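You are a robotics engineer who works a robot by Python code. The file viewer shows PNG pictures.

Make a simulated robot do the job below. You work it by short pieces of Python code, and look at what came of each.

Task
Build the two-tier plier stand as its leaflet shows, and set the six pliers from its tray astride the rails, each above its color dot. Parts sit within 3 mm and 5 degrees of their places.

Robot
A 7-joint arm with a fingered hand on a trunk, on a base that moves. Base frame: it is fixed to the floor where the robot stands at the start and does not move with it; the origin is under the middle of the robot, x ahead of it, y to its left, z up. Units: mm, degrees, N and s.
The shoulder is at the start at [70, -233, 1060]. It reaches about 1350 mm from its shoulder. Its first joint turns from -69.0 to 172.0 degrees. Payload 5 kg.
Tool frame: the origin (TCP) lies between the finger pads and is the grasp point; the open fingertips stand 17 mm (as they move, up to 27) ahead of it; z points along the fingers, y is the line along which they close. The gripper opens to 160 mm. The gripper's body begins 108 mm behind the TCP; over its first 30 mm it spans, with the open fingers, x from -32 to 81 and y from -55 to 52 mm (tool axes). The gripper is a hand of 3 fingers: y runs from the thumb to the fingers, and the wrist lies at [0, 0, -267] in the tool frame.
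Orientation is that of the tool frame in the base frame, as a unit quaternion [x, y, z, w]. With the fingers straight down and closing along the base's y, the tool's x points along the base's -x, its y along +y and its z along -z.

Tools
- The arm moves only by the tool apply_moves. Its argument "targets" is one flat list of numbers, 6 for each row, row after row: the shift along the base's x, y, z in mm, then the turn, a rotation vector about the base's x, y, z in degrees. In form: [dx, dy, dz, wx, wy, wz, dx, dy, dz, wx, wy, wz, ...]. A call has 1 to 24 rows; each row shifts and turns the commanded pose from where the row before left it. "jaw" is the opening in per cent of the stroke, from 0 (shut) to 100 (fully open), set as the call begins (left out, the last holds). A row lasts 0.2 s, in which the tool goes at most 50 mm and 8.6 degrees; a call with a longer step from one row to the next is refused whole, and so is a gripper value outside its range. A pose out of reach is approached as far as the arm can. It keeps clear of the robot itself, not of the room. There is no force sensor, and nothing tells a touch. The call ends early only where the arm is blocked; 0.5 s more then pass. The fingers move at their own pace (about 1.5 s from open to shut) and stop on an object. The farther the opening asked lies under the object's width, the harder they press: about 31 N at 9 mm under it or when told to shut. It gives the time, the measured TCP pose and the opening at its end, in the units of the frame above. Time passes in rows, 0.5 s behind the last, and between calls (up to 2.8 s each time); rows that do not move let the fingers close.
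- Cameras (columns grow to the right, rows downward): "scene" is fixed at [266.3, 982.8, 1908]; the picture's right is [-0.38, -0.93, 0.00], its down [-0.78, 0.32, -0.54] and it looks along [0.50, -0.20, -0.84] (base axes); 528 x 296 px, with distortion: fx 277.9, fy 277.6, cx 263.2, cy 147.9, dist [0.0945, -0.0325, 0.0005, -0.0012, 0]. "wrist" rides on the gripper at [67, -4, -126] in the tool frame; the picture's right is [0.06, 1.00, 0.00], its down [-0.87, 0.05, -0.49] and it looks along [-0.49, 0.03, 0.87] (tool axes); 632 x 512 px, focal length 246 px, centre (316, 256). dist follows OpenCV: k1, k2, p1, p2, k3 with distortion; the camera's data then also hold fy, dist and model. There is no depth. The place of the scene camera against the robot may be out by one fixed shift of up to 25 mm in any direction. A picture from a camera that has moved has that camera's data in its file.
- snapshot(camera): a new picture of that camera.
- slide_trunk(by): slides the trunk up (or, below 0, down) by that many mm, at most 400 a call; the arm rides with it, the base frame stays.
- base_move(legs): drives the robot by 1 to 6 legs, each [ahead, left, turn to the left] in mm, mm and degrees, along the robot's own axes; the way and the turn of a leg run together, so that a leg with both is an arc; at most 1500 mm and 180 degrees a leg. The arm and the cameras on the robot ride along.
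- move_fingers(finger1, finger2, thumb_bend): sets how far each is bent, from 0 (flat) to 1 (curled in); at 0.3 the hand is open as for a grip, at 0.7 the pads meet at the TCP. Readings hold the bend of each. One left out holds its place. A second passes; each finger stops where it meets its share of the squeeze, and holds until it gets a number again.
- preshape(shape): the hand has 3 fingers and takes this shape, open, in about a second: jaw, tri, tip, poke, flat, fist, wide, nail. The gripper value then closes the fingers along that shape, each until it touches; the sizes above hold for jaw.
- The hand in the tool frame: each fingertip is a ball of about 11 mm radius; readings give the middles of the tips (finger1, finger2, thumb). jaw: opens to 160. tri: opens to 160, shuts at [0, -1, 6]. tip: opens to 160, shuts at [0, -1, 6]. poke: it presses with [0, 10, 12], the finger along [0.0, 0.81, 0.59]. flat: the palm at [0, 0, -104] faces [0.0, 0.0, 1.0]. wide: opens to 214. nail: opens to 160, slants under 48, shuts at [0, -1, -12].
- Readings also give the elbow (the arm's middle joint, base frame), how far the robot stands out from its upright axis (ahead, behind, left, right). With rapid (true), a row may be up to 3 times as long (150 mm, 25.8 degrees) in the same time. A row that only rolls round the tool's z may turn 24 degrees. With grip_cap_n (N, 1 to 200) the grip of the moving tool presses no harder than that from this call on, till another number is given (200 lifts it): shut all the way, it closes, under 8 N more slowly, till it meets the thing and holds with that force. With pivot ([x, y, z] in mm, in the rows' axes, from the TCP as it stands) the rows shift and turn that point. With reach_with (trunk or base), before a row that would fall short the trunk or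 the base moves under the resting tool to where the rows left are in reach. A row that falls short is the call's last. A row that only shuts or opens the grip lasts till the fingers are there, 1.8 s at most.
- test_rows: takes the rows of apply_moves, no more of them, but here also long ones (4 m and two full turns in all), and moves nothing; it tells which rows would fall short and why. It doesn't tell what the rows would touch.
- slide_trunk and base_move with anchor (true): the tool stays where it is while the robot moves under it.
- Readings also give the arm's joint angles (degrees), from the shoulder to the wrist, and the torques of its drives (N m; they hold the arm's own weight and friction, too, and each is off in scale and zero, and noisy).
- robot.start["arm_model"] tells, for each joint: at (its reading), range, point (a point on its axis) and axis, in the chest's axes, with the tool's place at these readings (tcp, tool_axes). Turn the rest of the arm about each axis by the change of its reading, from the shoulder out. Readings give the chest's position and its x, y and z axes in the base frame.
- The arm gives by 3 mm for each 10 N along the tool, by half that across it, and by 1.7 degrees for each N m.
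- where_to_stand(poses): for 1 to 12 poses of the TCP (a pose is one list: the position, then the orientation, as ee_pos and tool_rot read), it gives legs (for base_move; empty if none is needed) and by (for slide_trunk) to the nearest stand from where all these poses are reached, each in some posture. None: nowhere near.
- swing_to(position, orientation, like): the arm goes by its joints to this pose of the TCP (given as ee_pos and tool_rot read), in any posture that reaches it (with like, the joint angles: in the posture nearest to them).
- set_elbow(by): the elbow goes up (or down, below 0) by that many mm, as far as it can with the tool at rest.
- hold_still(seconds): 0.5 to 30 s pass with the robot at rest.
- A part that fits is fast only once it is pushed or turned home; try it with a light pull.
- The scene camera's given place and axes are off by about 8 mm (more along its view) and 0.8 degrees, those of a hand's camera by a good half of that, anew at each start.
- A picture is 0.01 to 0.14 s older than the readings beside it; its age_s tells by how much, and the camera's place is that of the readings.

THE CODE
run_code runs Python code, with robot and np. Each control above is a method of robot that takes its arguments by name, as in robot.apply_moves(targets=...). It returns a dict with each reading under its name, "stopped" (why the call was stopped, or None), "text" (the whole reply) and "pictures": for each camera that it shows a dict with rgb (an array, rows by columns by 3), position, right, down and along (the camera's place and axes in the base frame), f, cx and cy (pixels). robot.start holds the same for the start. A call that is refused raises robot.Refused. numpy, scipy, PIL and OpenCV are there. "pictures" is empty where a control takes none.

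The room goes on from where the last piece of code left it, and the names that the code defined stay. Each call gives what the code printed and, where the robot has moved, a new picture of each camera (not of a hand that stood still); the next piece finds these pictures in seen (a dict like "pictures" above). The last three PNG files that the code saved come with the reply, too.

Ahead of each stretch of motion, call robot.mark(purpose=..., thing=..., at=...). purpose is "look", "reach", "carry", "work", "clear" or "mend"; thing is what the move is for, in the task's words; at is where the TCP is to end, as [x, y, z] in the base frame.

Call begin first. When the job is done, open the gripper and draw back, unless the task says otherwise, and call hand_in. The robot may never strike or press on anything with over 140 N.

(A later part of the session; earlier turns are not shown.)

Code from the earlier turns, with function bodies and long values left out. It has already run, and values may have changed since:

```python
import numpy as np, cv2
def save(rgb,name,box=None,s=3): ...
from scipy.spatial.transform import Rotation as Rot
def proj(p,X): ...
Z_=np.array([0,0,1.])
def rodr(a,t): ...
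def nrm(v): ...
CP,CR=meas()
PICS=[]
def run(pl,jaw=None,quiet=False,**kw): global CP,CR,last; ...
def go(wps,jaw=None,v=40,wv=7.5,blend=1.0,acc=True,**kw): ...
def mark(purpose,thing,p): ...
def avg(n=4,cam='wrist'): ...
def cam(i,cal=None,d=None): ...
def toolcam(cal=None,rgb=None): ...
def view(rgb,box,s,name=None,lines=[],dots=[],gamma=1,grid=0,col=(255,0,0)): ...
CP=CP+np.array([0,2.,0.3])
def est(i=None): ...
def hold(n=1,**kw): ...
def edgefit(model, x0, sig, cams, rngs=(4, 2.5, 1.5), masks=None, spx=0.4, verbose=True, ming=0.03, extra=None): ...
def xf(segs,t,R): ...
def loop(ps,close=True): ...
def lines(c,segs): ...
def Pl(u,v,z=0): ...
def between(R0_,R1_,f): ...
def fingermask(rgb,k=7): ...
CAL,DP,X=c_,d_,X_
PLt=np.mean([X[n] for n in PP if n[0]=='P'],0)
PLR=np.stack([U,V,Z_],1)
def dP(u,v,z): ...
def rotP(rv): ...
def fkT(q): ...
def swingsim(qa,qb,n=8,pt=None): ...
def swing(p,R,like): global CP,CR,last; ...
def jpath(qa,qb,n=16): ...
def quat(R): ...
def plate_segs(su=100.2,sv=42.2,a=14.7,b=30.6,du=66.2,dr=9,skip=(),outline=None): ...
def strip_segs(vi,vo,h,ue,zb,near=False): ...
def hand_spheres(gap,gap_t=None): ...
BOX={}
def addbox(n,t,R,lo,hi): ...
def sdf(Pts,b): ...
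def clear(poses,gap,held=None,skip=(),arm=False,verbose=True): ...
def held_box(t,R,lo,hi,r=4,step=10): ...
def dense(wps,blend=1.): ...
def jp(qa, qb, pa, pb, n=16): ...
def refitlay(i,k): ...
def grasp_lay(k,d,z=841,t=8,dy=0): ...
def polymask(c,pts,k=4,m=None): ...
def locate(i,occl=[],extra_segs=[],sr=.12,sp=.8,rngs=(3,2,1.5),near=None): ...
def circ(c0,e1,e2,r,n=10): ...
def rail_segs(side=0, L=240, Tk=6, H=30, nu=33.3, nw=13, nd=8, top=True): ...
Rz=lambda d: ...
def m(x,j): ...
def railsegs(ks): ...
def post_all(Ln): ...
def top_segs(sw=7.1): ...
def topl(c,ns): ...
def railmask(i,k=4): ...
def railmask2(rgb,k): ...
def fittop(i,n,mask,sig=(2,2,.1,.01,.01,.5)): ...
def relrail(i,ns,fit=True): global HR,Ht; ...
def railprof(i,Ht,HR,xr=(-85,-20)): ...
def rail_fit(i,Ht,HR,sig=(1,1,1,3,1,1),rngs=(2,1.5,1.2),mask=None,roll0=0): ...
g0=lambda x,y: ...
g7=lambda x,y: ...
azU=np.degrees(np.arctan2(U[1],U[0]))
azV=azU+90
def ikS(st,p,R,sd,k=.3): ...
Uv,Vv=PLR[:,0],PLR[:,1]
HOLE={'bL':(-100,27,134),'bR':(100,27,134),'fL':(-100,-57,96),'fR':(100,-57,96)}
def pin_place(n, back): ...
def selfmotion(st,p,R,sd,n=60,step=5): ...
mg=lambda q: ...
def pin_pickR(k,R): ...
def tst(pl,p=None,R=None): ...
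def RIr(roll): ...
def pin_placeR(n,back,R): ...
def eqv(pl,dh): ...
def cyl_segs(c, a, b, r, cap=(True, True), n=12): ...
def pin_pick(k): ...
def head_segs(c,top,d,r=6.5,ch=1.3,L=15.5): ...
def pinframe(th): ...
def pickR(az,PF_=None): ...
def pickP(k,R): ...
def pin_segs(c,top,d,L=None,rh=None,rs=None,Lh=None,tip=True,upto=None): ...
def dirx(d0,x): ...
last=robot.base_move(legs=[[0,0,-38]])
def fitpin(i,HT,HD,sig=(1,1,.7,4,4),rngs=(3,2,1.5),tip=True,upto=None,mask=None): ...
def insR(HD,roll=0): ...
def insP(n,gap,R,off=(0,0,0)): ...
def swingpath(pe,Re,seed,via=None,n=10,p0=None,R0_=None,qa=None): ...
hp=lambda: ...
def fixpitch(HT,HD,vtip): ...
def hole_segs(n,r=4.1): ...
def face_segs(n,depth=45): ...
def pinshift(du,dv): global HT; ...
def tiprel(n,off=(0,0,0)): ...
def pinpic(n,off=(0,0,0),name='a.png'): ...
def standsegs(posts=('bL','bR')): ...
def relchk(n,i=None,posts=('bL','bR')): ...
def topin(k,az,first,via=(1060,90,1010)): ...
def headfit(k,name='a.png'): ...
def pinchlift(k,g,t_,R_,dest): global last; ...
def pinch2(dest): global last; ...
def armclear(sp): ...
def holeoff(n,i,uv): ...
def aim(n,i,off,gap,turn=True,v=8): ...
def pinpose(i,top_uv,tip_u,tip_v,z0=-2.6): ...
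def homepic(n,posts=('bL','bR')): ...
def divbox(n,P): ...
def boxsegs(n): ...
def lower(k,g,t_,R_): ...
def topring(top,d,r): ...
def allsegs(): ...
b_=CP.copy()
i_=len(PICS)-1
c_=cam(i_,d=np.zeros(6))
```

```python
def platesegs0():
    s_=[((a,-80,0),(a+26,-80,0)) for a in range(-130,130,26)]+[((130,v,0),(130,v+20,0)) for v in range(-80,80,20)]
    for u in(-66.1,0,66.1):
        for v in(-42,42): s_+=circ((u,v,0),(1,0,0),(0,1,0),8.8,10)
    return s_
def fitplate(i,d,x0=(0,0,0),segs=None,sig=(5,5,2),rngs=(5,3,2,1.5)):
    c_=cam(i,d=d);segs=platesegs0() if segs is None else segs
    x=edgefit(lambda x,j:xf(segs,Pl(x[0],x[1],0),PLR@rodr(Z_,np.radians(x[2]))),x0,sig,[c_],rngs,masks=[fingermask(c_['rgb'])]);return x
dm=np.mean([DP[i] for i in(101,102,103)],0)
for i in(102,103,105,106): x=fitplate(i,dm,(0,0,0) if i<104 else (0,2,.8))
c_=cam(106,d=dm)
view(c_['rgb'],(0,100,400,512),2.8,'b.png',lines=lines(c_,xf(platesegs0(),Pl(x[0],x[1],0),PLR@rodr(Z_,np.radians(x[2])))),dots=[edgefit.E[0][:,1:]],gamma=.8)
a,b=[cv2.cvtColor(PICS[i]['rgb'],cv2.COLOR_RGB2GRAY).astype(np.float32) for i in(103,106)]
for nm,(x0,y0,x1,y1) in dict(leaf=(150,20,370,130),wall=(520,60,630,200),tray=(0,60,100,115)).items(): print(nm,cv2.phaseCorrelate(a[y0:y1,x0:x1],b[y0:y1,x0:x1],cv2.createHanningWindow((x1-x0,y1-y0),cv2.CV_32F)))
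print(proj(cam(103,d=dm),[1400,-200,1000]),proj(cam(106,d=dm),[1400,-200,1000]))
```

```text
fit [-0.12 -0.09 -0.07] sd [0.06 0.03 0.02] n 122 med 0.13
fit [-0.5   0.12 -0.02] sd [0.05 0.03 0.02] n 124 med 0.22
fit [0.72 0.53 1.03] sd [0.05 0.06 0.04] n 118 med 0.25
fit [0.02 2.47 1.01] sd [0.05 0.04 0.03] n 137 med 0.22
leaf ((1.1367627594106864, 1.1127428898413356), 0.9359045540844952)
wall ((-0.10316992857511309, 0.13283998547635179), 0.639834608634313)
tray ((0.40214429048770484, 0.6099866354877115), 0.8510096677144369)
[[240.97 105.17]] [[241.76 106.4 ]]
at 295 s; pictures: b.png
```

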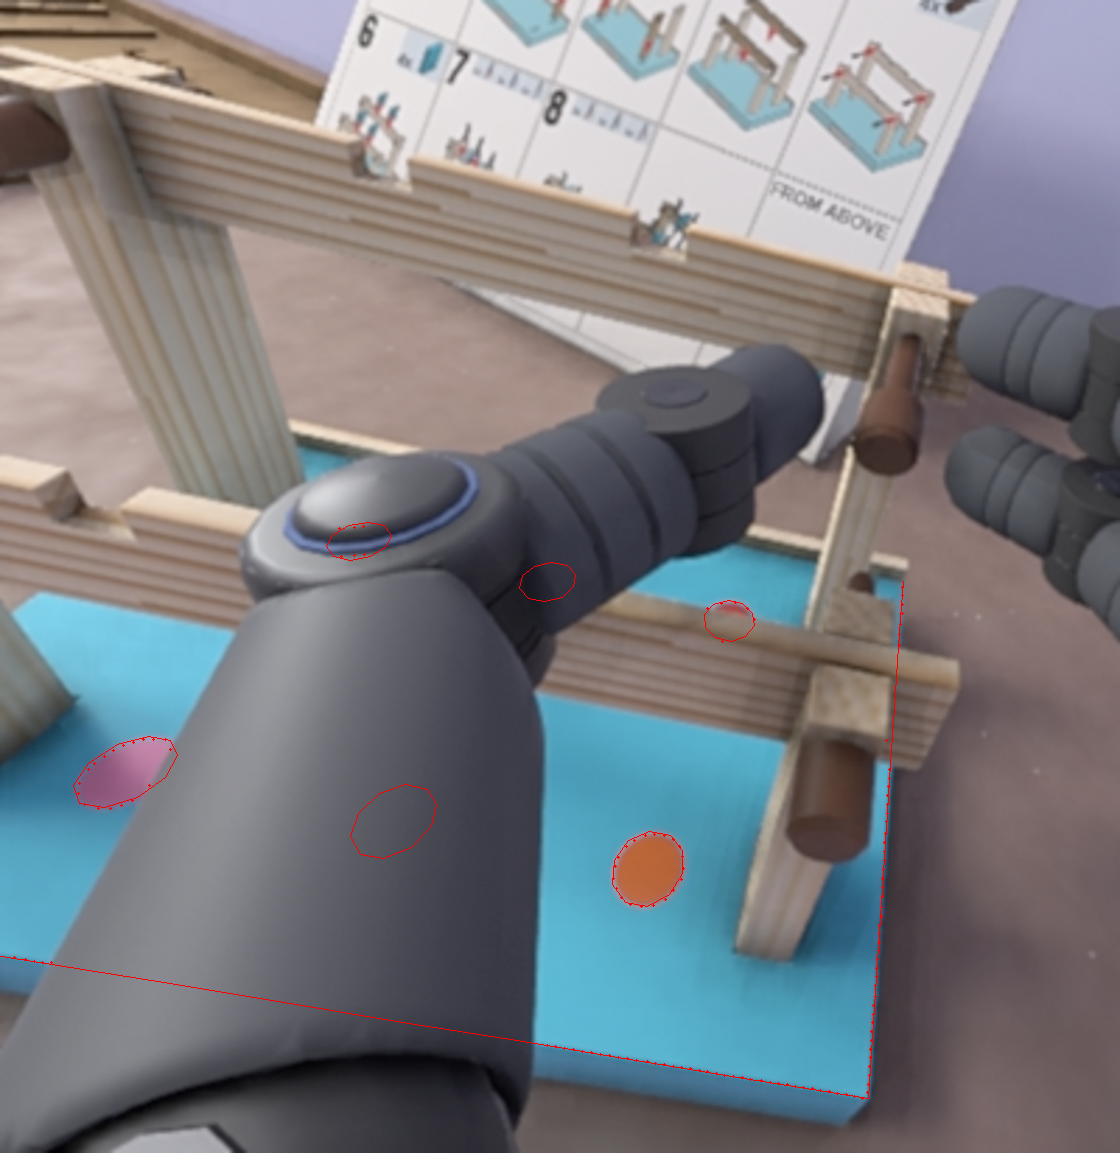

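```python
def moveplate(du,dv,dy):
    global PLt,PLR,Uv,Vv,azU,azV
    t1=Pl(du,dv,0);Rr=rodr(Z_,np.radians(dy))
    for n in list(BOX):
        if n in('plate','strip','bR','bL','fR','fL','rB','rF') or n.startswith(('pf','pb','D','PL')):
            t,R,h=BOX[n];BOX[n]=(t1+Rr@(t-PLt),Rr@R,h)
    PLt,PLR=t1,Rr@PLR;Uv,Vv=PLR[:,0],PLR[:,1];azU+=dy;azV+=dy;print(PLt,azU,azV)
moveplate(.4,1.6,1.03)
def standsegs(posts=('bL','bR')):
    s_=xf(platesegs0(),PLt,PLR)
    for n in posts: s_+=face_segs(n,40)
    return s_
x=relchk('bR',106,posts=());c_=cam(106);tc=toolcam(rgb=c_['rgb']);t_,R_=est(106)
h0=Pl(*HOLE['bR'])+dP(x[0],x[1],0)
def pw(y): d=nrm(dP(np.radians(y[1]),1,np.radians(y[2])));return h0+dP(y[3],0,y[4])-d*y[0],d
m_=np.ones(c_['rgb'].shape[:2],bool)
y=edgefit(lambda y,j:pin_segs(c_,*pw(y),tip=False,upto=y[0]-3)+topring(*pw(y),5.65),[41,2,2,0,-.5],[5,5,5,.5,.5],[c_],(4,2.5,1.5),ming=.015)
tp,dd=pw(y);print('top in tool',(tp-t_)@R_,dd@R_,'depth',58-y[0])
view(c_['rgb'],(290,190,360,300),9,'a.png',gamma=.6,lines=lines(c_,pin_segs(c_,tp,dd)+topring(tp,dd,5.65)+xf(face_segs('bR')+hole_segs('bR'),dP(x[0],x[1],0),np.eye(3))))
```

```text
[1125.46 -355.66  849.49] -69.36157349069438 20.638426509305617
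fit [ 0.04 -1.07  0.76  0.06  0.13  0.22] sd [0.28 0.28 0.22 0.11 0.12 0.03] n 138 med 0.12
106 tip vs nominal hole [ 0.22 14.32  2.09] post shift [-0.74  0.51]
fit [42.02  2.88  3.48 -0.05 -0.14] sd [0.69 0.36 0.79 0.2  0.45] n 37 med 0.36
top in tool [-8.17 -0.88  0.48] [0.14 0.13 0.98] depth 15.98175915870057
at 295 s; pictures: a.png
```

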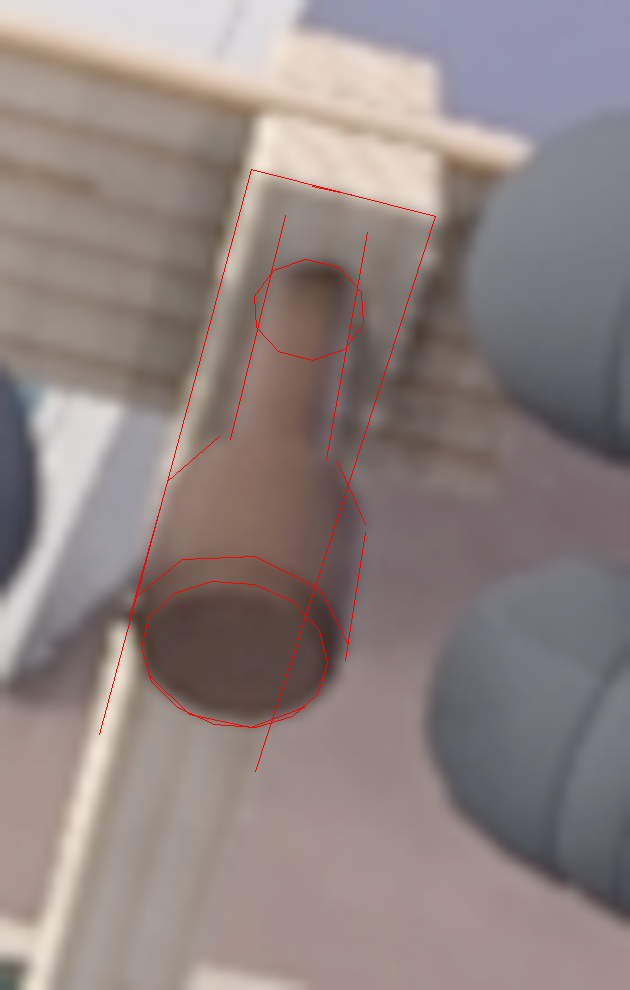

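```python
HDn=nrm([.2,0,.98]);Rn=insR(HDn,14)
Rn=Rot.from_rotvec(np.cross(Vv,dd)).as_matrix()@Rn   # match the resting pin's droop
g=tp+dd*7;pn=g-Rn@np.array([-8.3,2.2,5.6])
print('move',(pn-t_)@PLR,Rot.from_matrix(Rn@R_.T).as_rotvec(degrees=True)@PLR)
clear([(pn,Rn)],24,skip=('bR','rB'))
clear([(pn+Vv*s_+Z_*2,insR(HDn,14)) for s_ in(0,14,28)],6,skip=('bR','rB'))
```

```text
move [-3.37  2.52  0.55] [-2.   -2.03 -7.96]
clear 1 {'fR': (20.9, 0, [-15.0, 23.0, 6.0]), 'rF': (13.8, 0, [0.0, -52.0, -40.0]), 'pfR': (18.6, 0, [-15.0, 23.0, 6.0])}
clear 3 {'fR': (18.8, 0, [-15.0, 20.0, 0.0]), 'rF': (16.8, 2, [0.0, -64.0, -58.0]), 'pfR': (16.2, 0, [-15.0, 14.0, 6.0])}
at 295 s; pictures: none, as the robot has not moved
```

```python
mark('mend','the pin',pn)
go([(CP+pn-t_,Rn@R_.T@CR)],v=6,wv=4)
p_=avg();i_=len(PICS)-1;x=relchk('bR',posts=());c_=cam(i_);t_,R_=est(i_)
h0=Pl(*HOLE['bR'])+dP(x[0],x[1],0)
y=edgefit(lambda y,j:pin_segs(c_,*pw(y),tip=False,upto=y[0]-3)+topring(*pw(y),5.65),y,[3,3,3,.5,.5],[c_],(3,2,1.5),ming=.015,masks=[fingermask(c_['rgb'],1)|True])
tp,dd=pw(y);print('top in tool',(tp-t_)@R_,dd@R_,'depth',58-y[0])
view(c_['rgb'],(290,190,360,300),9,'a.png',gamma=.6,lines=lines(c_,pin_segs(c_,tp,dd)+topring(tp,dd,5.65)+xf(face_segs('bR')+hole_segs('bR'),dP(x[0],x[1],0),np.eye(3))),grid=10)
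```

```text
t 297.0 pos [1146.94 -444.86  989.4 ] err [-2.32  0.43  1.6 ] rot err [ 0.22 -0.09  0.21] gap 24.0 q [40.9, 56.4, -63.3, 48.5, 4.9, 52.6, 142.9] stopped None
pic 107
fit [-0.04 -0.76  0.29 -0.01  0.16  0.16] sd [0.3  0.31 0.21 0.12 0.12 0.04] n 125 med 0.12
107 tip vs nominal hole [ 3.89 14.83  1.08] post shift [0.01 0.59]
fit [41.01  3.27  5.05 -0.76  0.08] sd [0.57 0.38 0.81 0.2  0.42] n 37 med 0.21
top in tool [-10.56   2.64   0.9 ] [0.23 0.01 0.97] depth 16.99018098835436
at 297 s; pictures: scene, wrist, a.png
```

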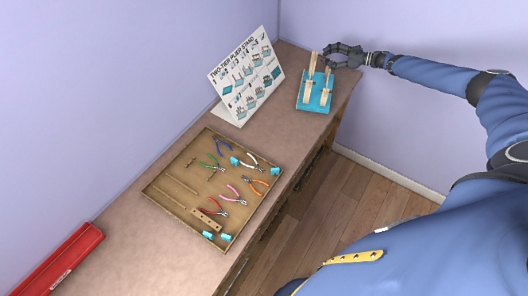

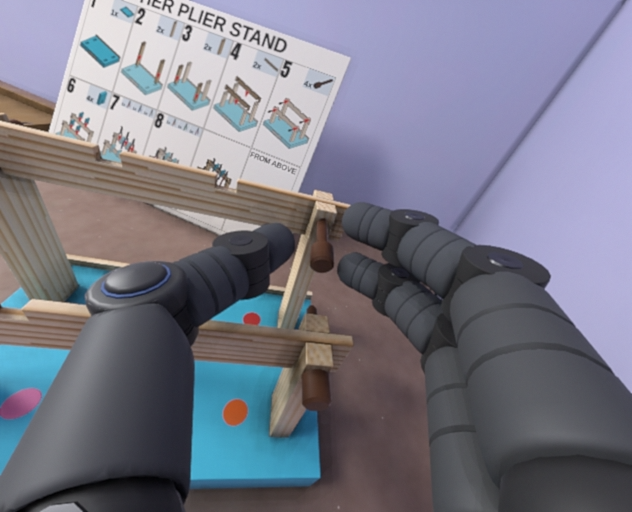

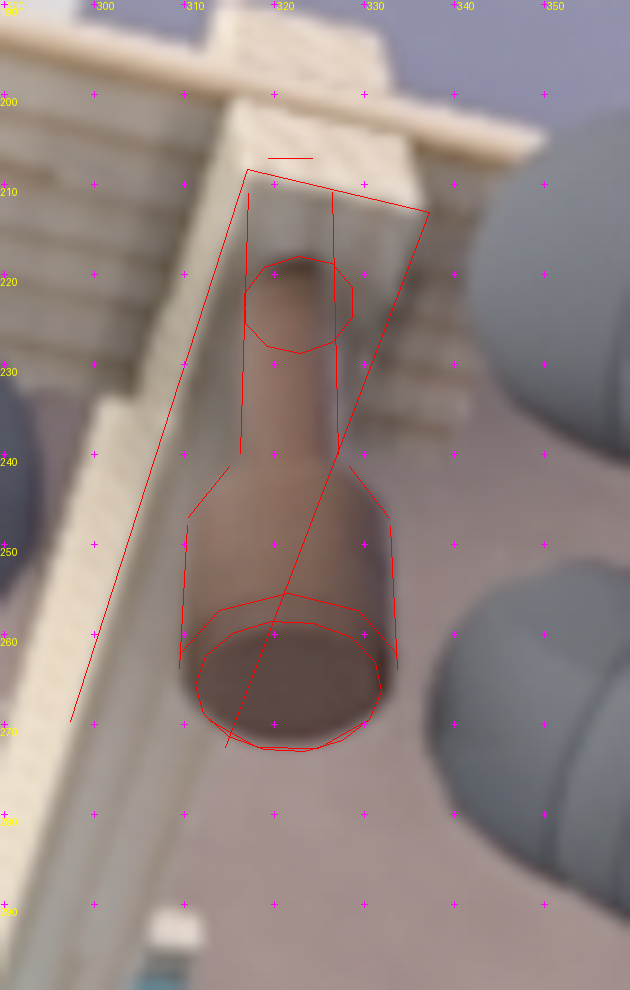

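```python
last=robot.move_fingers(finger2=0.705,thumb_bend=0.705);print(last['fingertips'])
def pinstate(n,y0,name='a.png'):
    global h0
    p_=avg();i_=len(PICS)-1;x=relchk(n,posts=());c_=cam(i_);t_,R_=est(i_)
    h0=Pl(*HOLE[n])+dP(x[0],x[1],0)
    y=edgefit(lambda y,j:pin_segs(c_,*pw(y),tip=False,upto=y[0]-3)+topring(*pw(y),5.65),y0,[1,3,3,.5,.5],[c_],(3,2,1.5),ming=.015,masks=[fingermask(c_['rgb'],1)|True])
    tp,dd=pw(y);print('top in tool',(tp-t_)@R_,dd@R_,'depth',58-y[0],'top rel',(tp-h0)@PLR)
    view(c_['rgb'],(290,190,360,300),9,name,gamma=.6,lines=lines(c_,pin_segs(c_,tp,dd)+topring(tp,dd,5.65)+xf(face_segs(n)+hole_segs(n),dP(x[0],x[1],0),np.eye(3))),grid=10)
    return y,x,tp,dd,t_,R_
y,x,tp,dd,t_,R_=pinstate('bR',y,'b.png')
def straighten(y,tp,dd,t_,f=1.):
    Rd=Rot.from_rotvec(np.cross(dd,Vv)*f).as_matrix();tgt=h0-Vv*y[0];tgt=tp+(tgt-tp)*f
    tn=tgt+Rd@(t_-tp);print('move',(tn-t_)@PLR);go([(CP+tn-t_,Rd@CR)],v=3,wv=2.5)
straighten(y,tp,dd,t_,.85)
y,x,tp,dd,t_,R_=pinstate('bR',[y[0],0,0,0,0])
```

```text
[[15.1, 22.1, 6.4], [-15.3, 15.1, 7.8], [0.1, -12.1, 5.7]]
pic 108
fit [ 0.22 -0.72  0.31 -0.06  0.12  0.28] sd [0.26 0.25 0.2  0.09 0.1  0.03] n 137 med 0.08
108 tip vs nominal hole [ 4.09 15.03  1.06] post shift [-1.03  1.17]
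fit [41.12  3.    5.43 -0.98  0.32] sd [0.54 0.37 0.84 0.21 0.44] n 28 med 0.26
top in tool [-10.28   1.35   1.06] [0.24 0.01 0.97] depth 16.877400024793538 top rel [ -3.12 -40.88  -3.56]
move [2.61 0.42 2.95]
t 299.6 pos [1148.87 -448.75  990.9 ] err [-1.7  -1.17  0.16] rot err [ 0.26  0.01 -0.06] gap 21.5 q [45.9, 57.5, -69.3, 48.1, 0.1, 52.8, 140.9] stopped None
pic 109
fit [ 0.78 -0.03  0.38  0.13 -0.04  0.23] sd [0.28 0.27 0.23 0.1  0.11 0.03] n 127 med 0.1
109 tip vs nominal hole [ 4.97 16.14 -1.16] post shift [-1.1   1.25]
fit [40.94 -3.51  1.81 -0.29  0.05] sd [0.5  0.37 0.76 0.22 0.42] n 31 med 0.22
top in tool [-10.56   3.4    0.64] [ 0.26 -0.06  0.96] depth 17.063687996974544 top rel [  2.21 -40.84  -1.24]
at 300 s; pictures: scene, wrist, b.png, a.png
```

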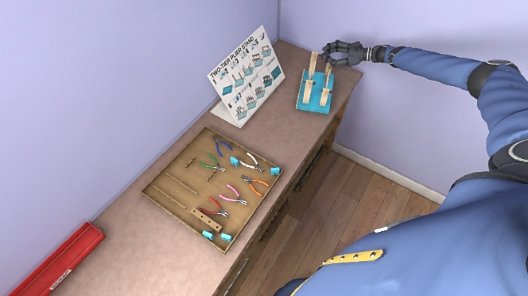

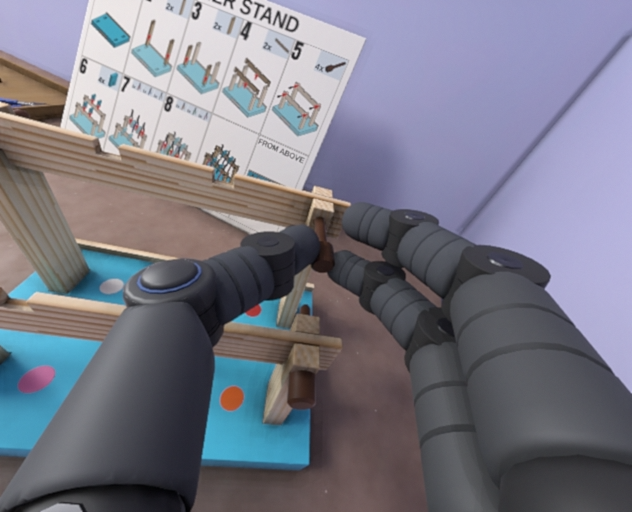

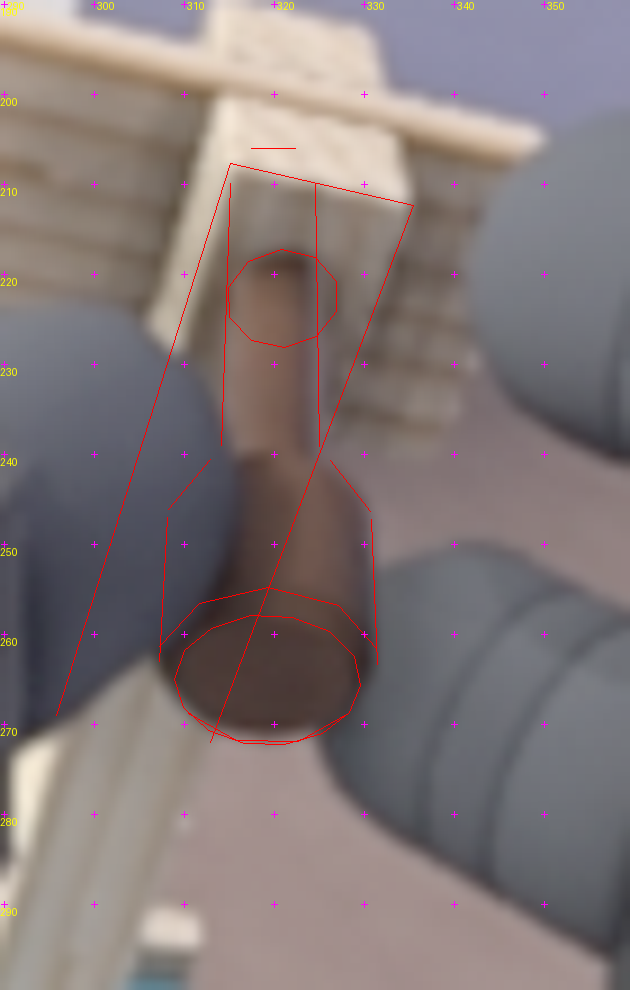

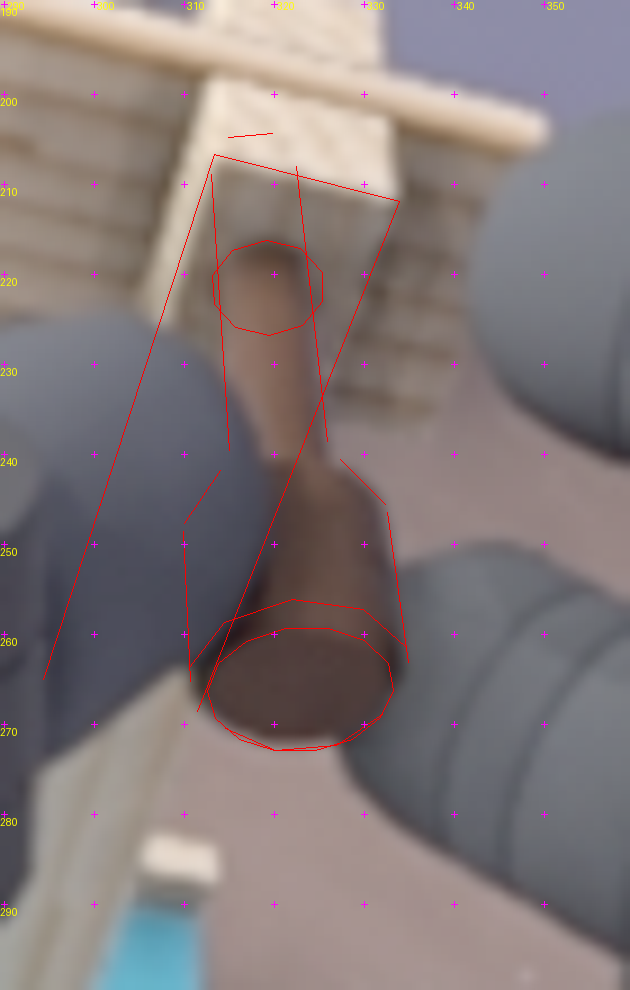

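```python
b_=CP+dP(-2,0,.7);Rb=rotP([-.7,0,-1.2])@CR
run([((CP+b_)/2,between(CR,Rb,.5)),(b_,Rb),(b_+Vv*1.5,Rb),(b_+Vv*3,Rb),(b_+Vv*4.5,Rb)])
y,x,tp,dd,t_,R_=pinstate('bR',[y[0]-3,0,0,0,0])
```

```text
t 300.8 pos [1154.08 -446.14  991.3 ] err [-0.   -2.02 -0.14] rot err [ 0.3  -0.1   0.27] gap 21.5 q [45.7, 57.9, -69.0, 49.9, -0.1, 50.4, 141.0] stopped None
pic 110
fit [-0.04 -0.04  0.57  0.01  0.14  0.24] sd [0.27 0.27 0.23 0.1  0.11 0.03] n 128 med 0.09
110 tip vs nominal hole [ 4.99 21.54 -1.16] post shift [-1.22  3.52]
fit [37.52 -2.63  1.27 -0.25  0.17] sd [0.49 0.42 0.79 0.24 0.42] n 27 med 0.17
top in tool [-10.69   3.42   0.83] [ 0.27 -0.06  0.96] depth 20.481407646589254 top rel [  1.48 -37.47  -0.67]
at 301 s; pictures: scene, wrist, a.png
```

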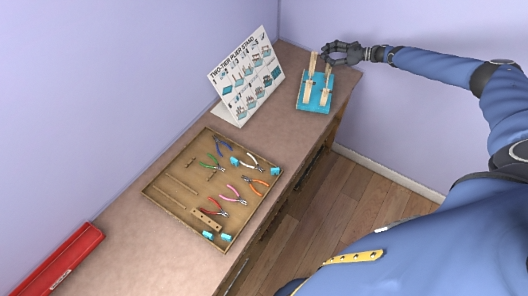

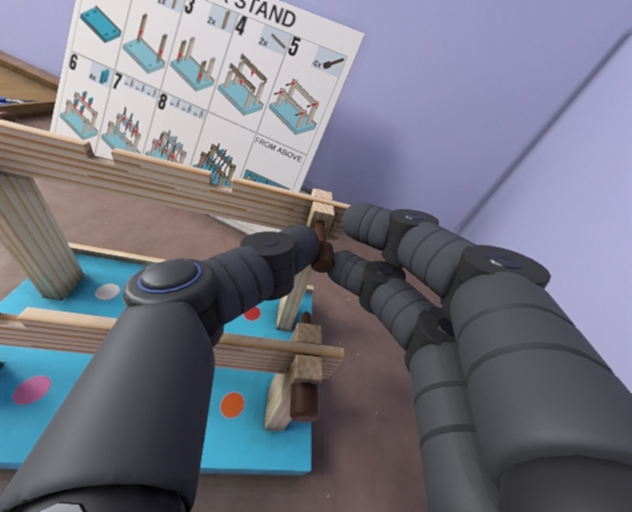

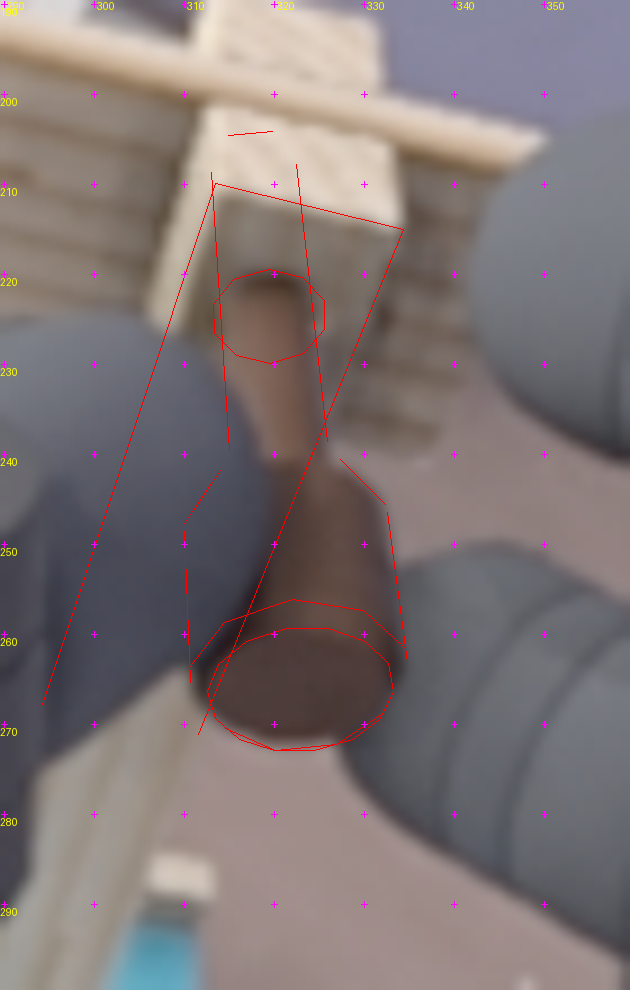

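```python
straighten(y,tp,dd,t_,1.15)
y,x,tp,dd,t_,R_=pinstate('bR',[y[0],0,0,0,0])
```

```text
move [-1.59  0.48  0.71]
t 301.9 pos [1153.29 -443.41  993.4 ] err [-0.68 -0.94  1.24] rot err [ 0.07 -0.2   0.08] gap 21.5 q [44.3, 59.9, -67.9, 54.8, 0.1, 44.1, 141.7] stopped None
pic 111
fit [ 0.41 -0.08  0.15  0.04  0.11  0.19] sd [0.28 0.28 0.22 0.1  0.11 0.03] n 125 med 0.09
111 tip vs nominal hole [ 5.67 20.8  -0.72] post shift [-1.36  2.1 ]
fit [36.53  0.87 -1.75 -0.17  0.21] sd [0.52 0.49 0.94 0.29 0.43] n 27 med 0.22
top in tool [-10.54   3.52   0.71] [ 0.24 -0.06  0.97] depth 21.474610679169544 top rel [ -0.72 -36.5    1.33]
at 302 s; pictures: scene, wrist, a.png
```

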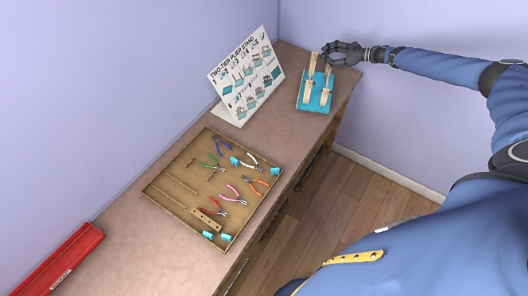

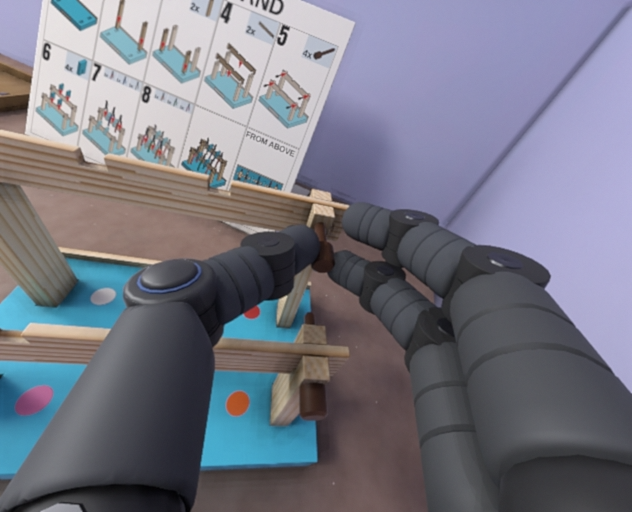

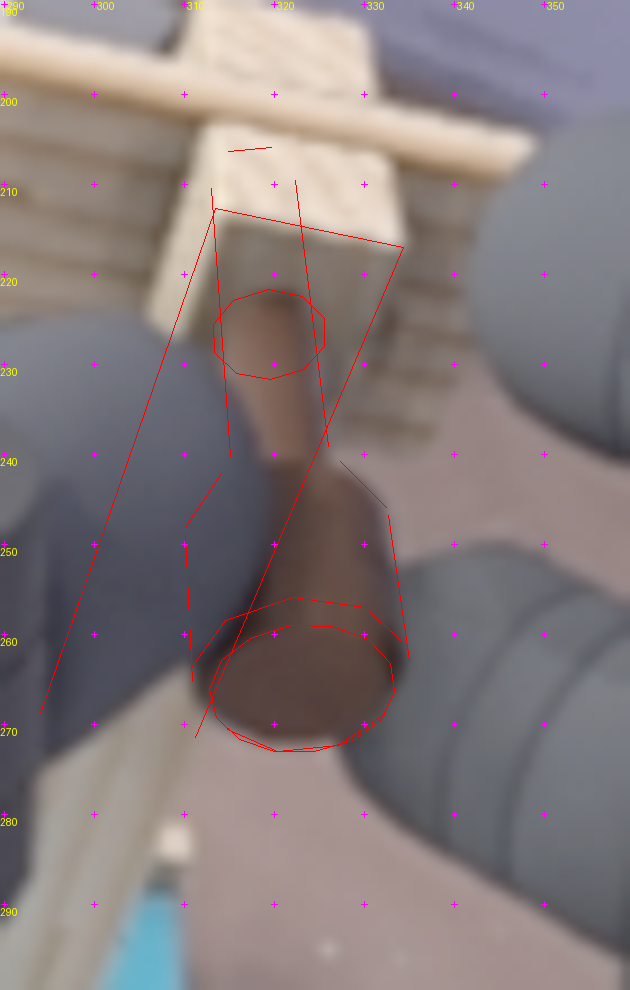

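```python
b_=CP.copy();mark('work','the pin',CP+Vv*22)
run([(b_+dP(.4*s_/6,s_,-.8*s_/6),CR) for s_ in(1.5,3,4.5,6)])
y,x,tp,dd,t_,R_=pinstate('bR',[y[0]-5,0,0,0,0])
```

```text
t 303.0 pos [1157.68 -440.73  992.5 ] err [-2.04 -0.01  1.14] rot err [ 0.07 -0.14 -0.11] gap 21.5 q [44.5, 59.6, -67.9, 54.8, -0.1, 43.8, 141.5] stopped None
pic 112
fit [-0.34 -0.88  0.52 -0.01  0.08  0.31] sd [0.27 0.28 0.22 0.1  0.1  0.03] n 132 med 0.11
112 tip vs nominal hole [ 5.28 25.86 -1.18] post shift [0.87 3.09]
fit [31.09  4.43  1.15 -0.47 -0.27] sd [0.47 0.54 0.86 0.28 0.44] n 25 med 0.25
top in tool [-11.9    3.49   2.58] [0.27 0.01 0.96] depth 26.905338979909022 top rel [ -2.87 -31.    -0.89]
at 303 s; pictures: scene, wrist, a.png
```

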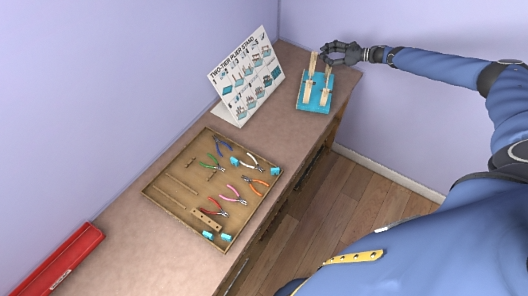

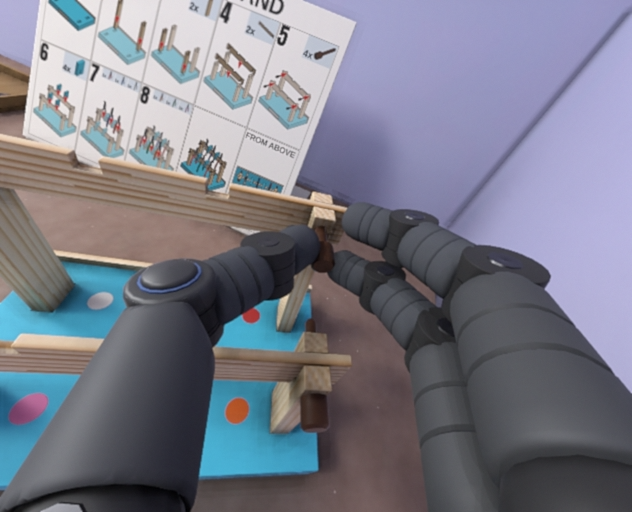

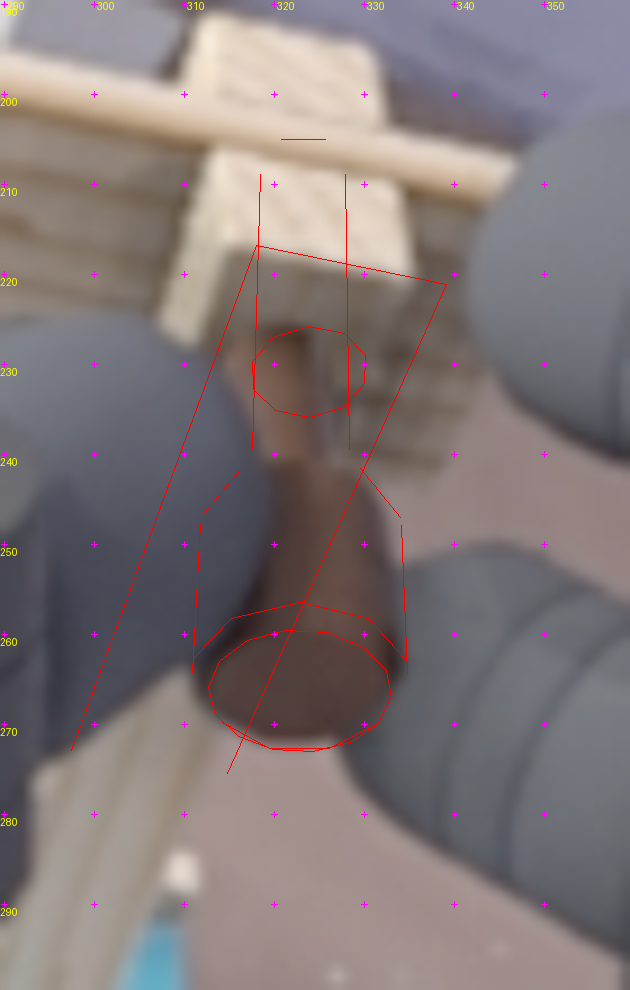

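```python
HT=np.array([-10.5,3.5,.7]);HD=nrm([.25,-.06,.97])
b_=CP.copy()
run([(b_+dP(1*s_/16,s_,0),CR) for s_ in(2.5,6,9.5,13,16)])
pinpic('bR',(0,0,0));relchk('bR',posts=())
```

```text
t 304.3 pos [1175.21 -435.58  994.6 ] err [0.16 0.45 3.24] rot err [ 0.07 -0.14 -0.11] gap 21.5 q [45.4, 58.5, -68.1, 54.2, -1.0, 43.2, 141.1] stopped None
pic 113
tip rel [-0.9  46.92  0.68] tips [[15.1, 22.1, 6.4], [-15.0, 16.4, 8.5], [0.1, -9.9, 4.0]] tq [36.35, 33.2, 15.11, 2.38, 3.24, 0.24, 0.22]
fit [-0.69 -0.86  0.27 -0.02  0.1   0.28] sd [0.27 0.27 0.21 0.09 0.1  0.02] n 109 med 0.08
113 tip vs nominal hole [-0.23 45.22  0.34] post shift [-0.81  4.32]
at 304 s; pictures: scene, wrist, a.png
```

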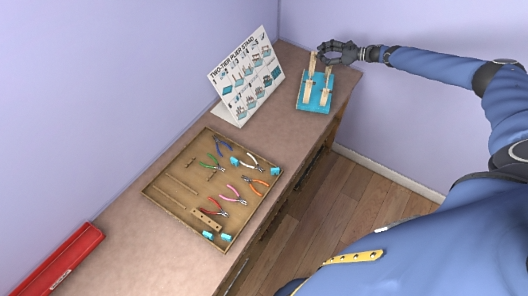

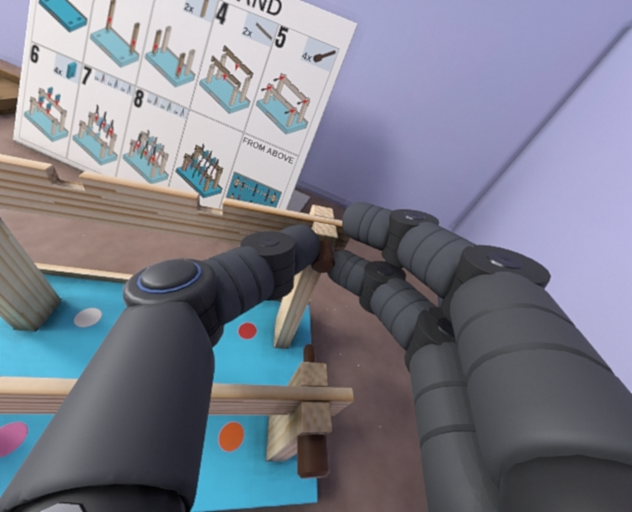

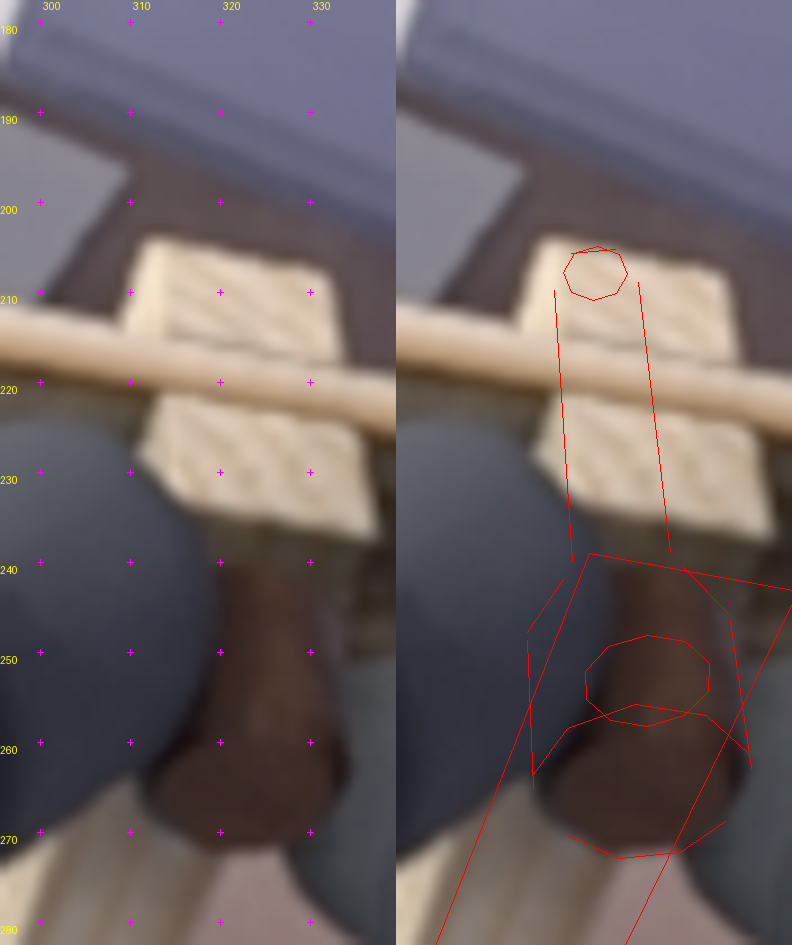

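```python
run([(CP+dP(.3,1,-.4),CR),(CP+dP(.4,2,-.7),CR)])
pinpic('bR',(0,0,0));relchk('bR',posts=())
```

```text
t 305.2 pos [1176.37 -436.37  992.7 ] err [-0.7  -0.68  2.04] rot err [ 0.05 -0.21 -0.07] gap 21.2 q [45.5, 58.1, -68.1, 53.7, -1.0, 43.4, 140.9] stopped None
pic 114
tip rel [ 0.21 47.73 -1.17] tips [[15.1, 22.1, 6.4], [-15.0, 16.4, 8.5], [0.1, -9.9, 4.0]] tq [34.1, 29.54, 13.23, 3.38, 2.73, -0.04, 0.21]
fit [ 0.05 -0.58  0.12  0.01  0.12  0.3 ] sd [0.28 0.27 0.21 0.09 0.11 0.03] n 84 med 0.08
114 tip vs nominal hole [ 0.5  47.66 -1.05] post shift [-0.18  5.11]
at 305 s; pictures: scene, wrist, a.png
```

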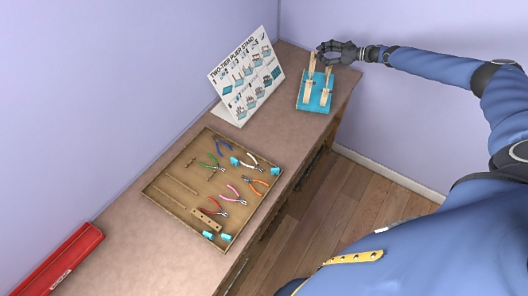

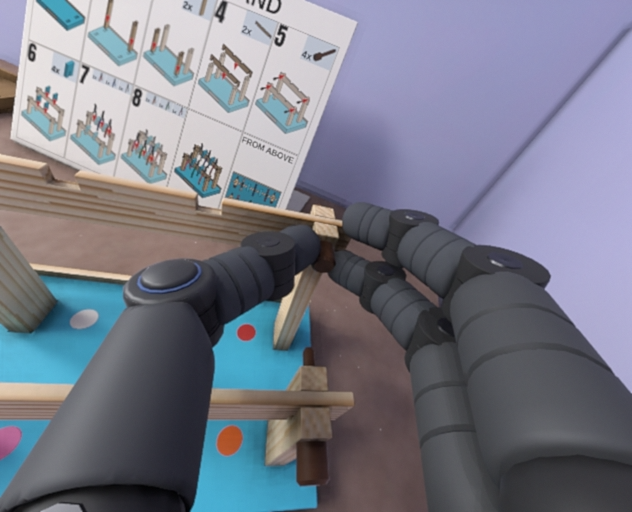

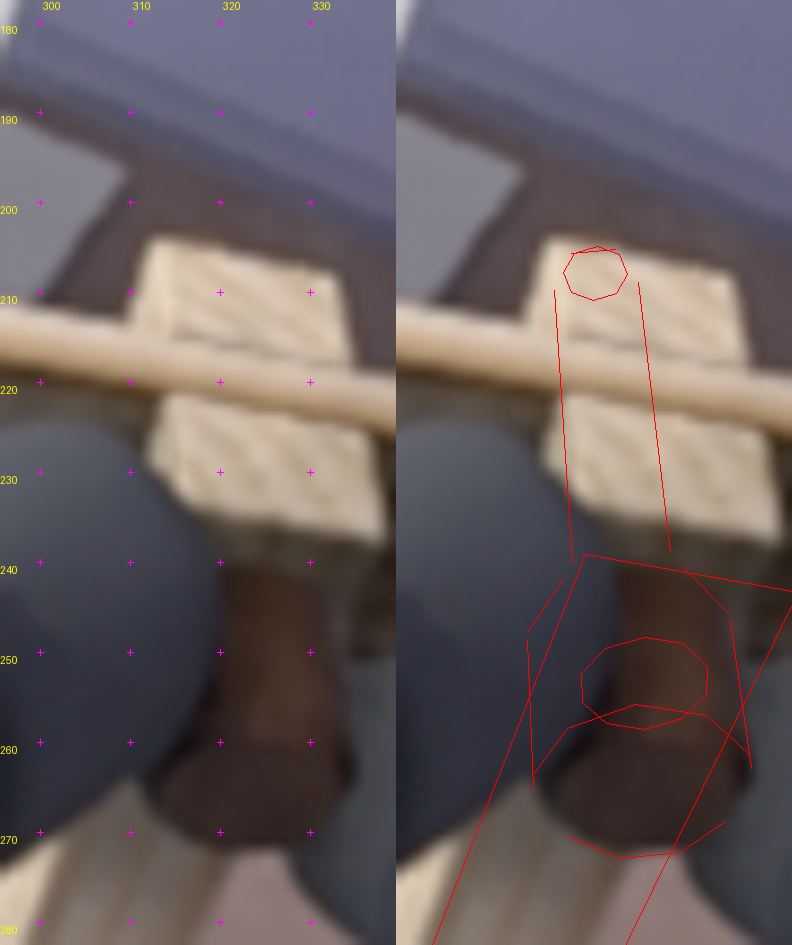

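```python
mark('clear','the pin',CP-Vv*28+Z_*25)
run([(CP-Vv*2,CR),(CP-Vv*4,CR)]);run([(CP,CR)],jaw=15)
go([(CP-Vv*18+Z_*6,CR),(CP-Vv*26+Z_*30-Uv*6,CR)],v=20)
homepic('bR',('bL',))
addbox('pbR',Pl(*HOLE['bR']),PLR,(-7,-15,-7),(7,43,7))
save(PICS[-1]['rgb'],'a.png',s=2)
```

```text
t 305.8 pos [1172.11 -439.02  991.6 ] err [-1.21 -1.92  0.94] rot err [ 0.05 -0.21 -0.07] gap 21.2 q [45.3, 58.3, -67.9, 53.6, -1.0, 43.7, 140.9] stopped None
t 306.5 pos [1173.03 -438.56  990.4 ] err [-0.29 -1.46 -0.26] rot err [ 0.14 -0.22  0.  ] gap 9.5 q [45.3, 58.3, -67.9, 53.6, -1.0, 43.7, 140.9] stopped None
t 307.9 pos [1146.92 -442.42 1021.5 ] err [ 0.05 -1.77  0.84] rot err [-0.02 -0.14 -0.18] gap 23.6 q [45.5, 63.0, -69.4, 59.3, 1.1, 42.2, 143.9] stopped None
pic 115
fit [ 0.48 -0.17  0.79 -0.01  0.33  0.22] sd [0.25 0.42 0.3  0.13 0.09 0.05] n 98 med 0.11
115 tip vs nominal hole [-4.57 17.8  27.92] post shift [0.3  0.23]
at 308 s; pictures: scene, wrist, b.png, a.png
```

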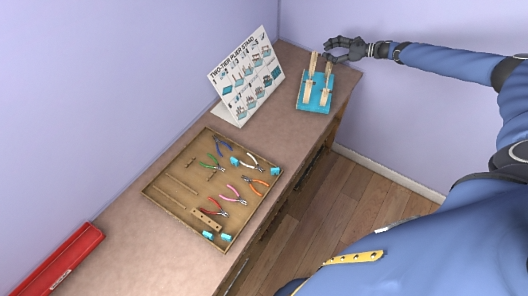

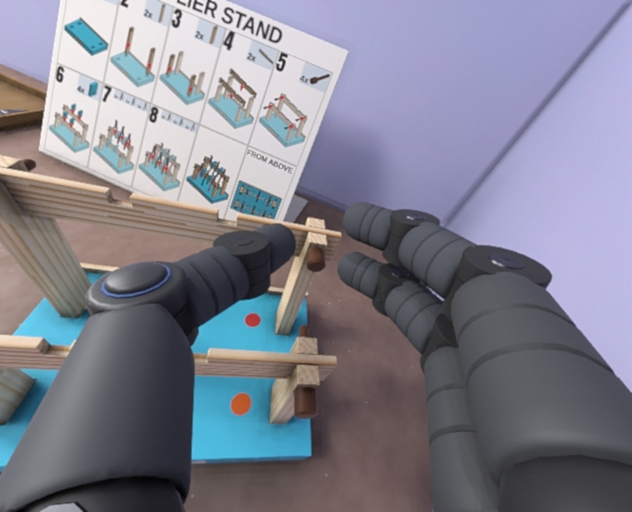

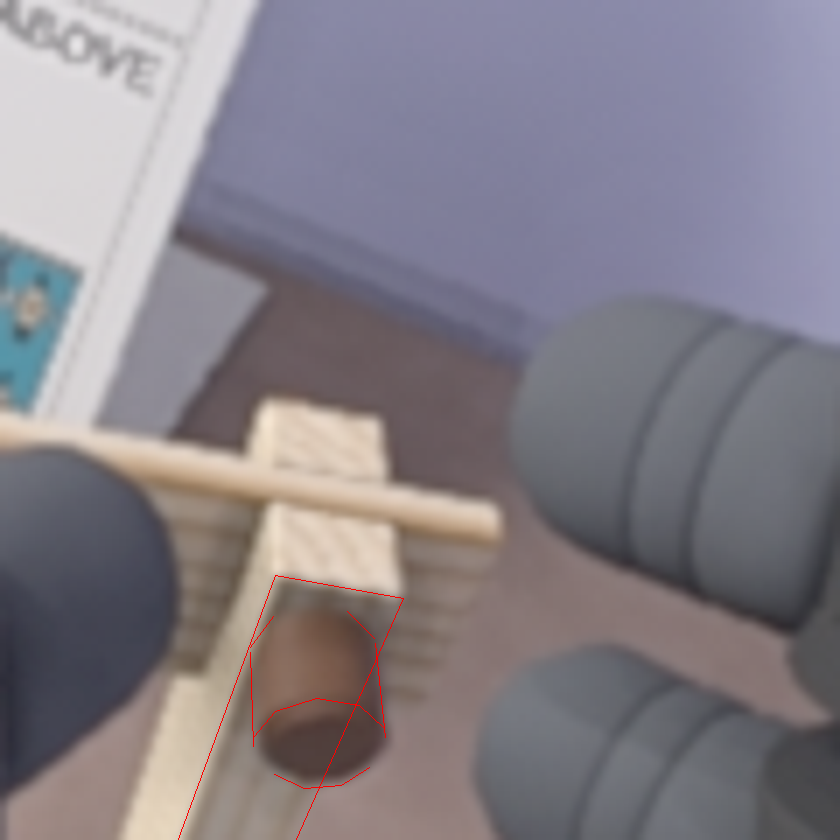

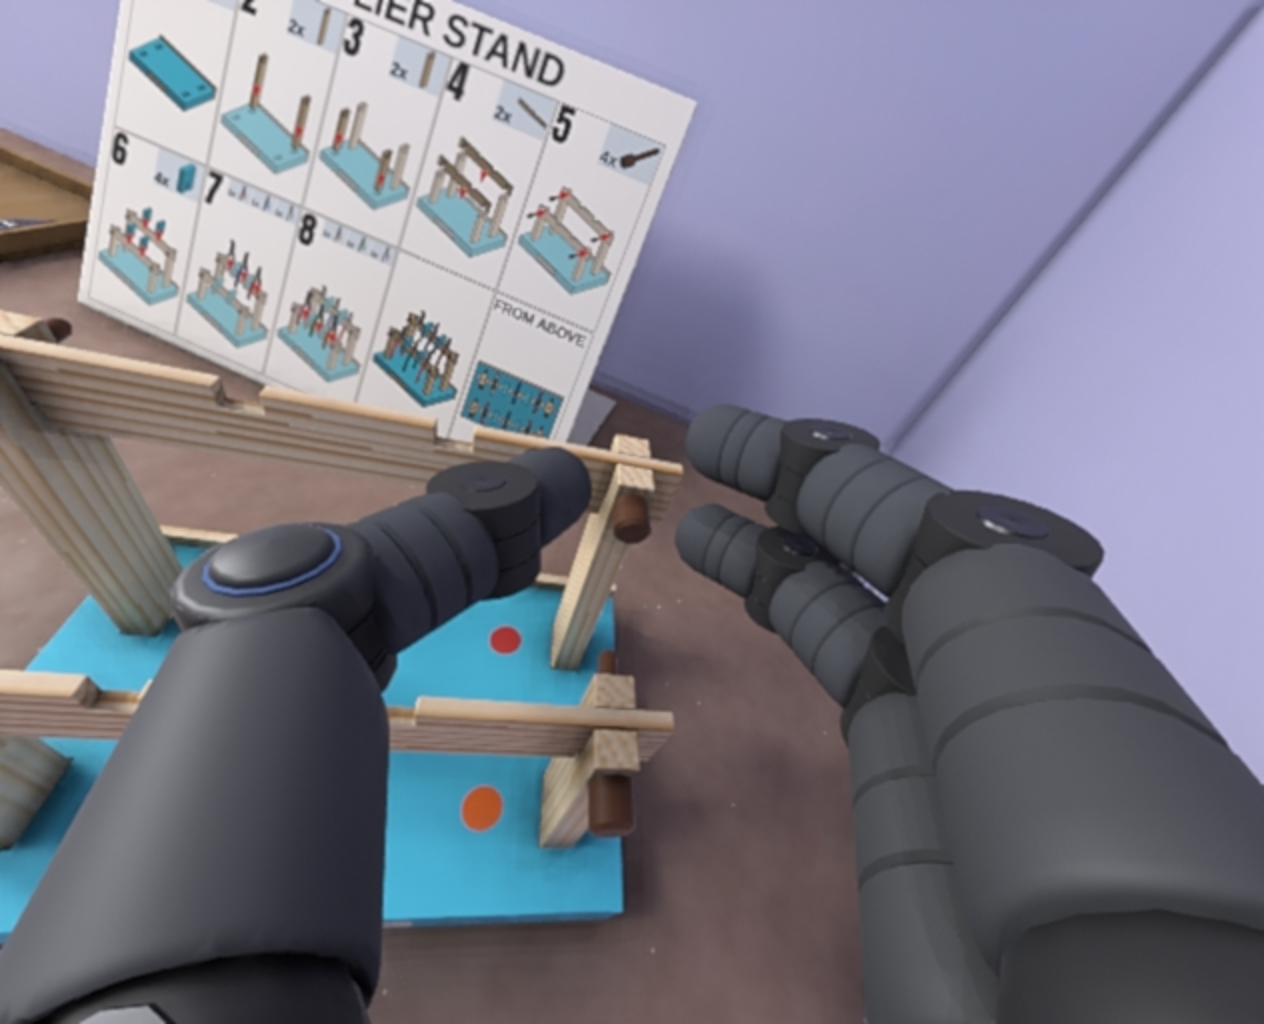

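```python
view(PICS[41]['rgb'],(0,0,150,100),6,'a.png',grid=10,gamma=.9)
view(PICS[68]['rgb'],(365,130,450,195),10,'b.png',grid=10,gamma=1.2)
view(PICS[7]['rgb'],(335,90,425,145),10,'c.png',grid=10,gamma=1.2)
```

```text
at 308 s; pictures: a.png, b.png, c.png
```

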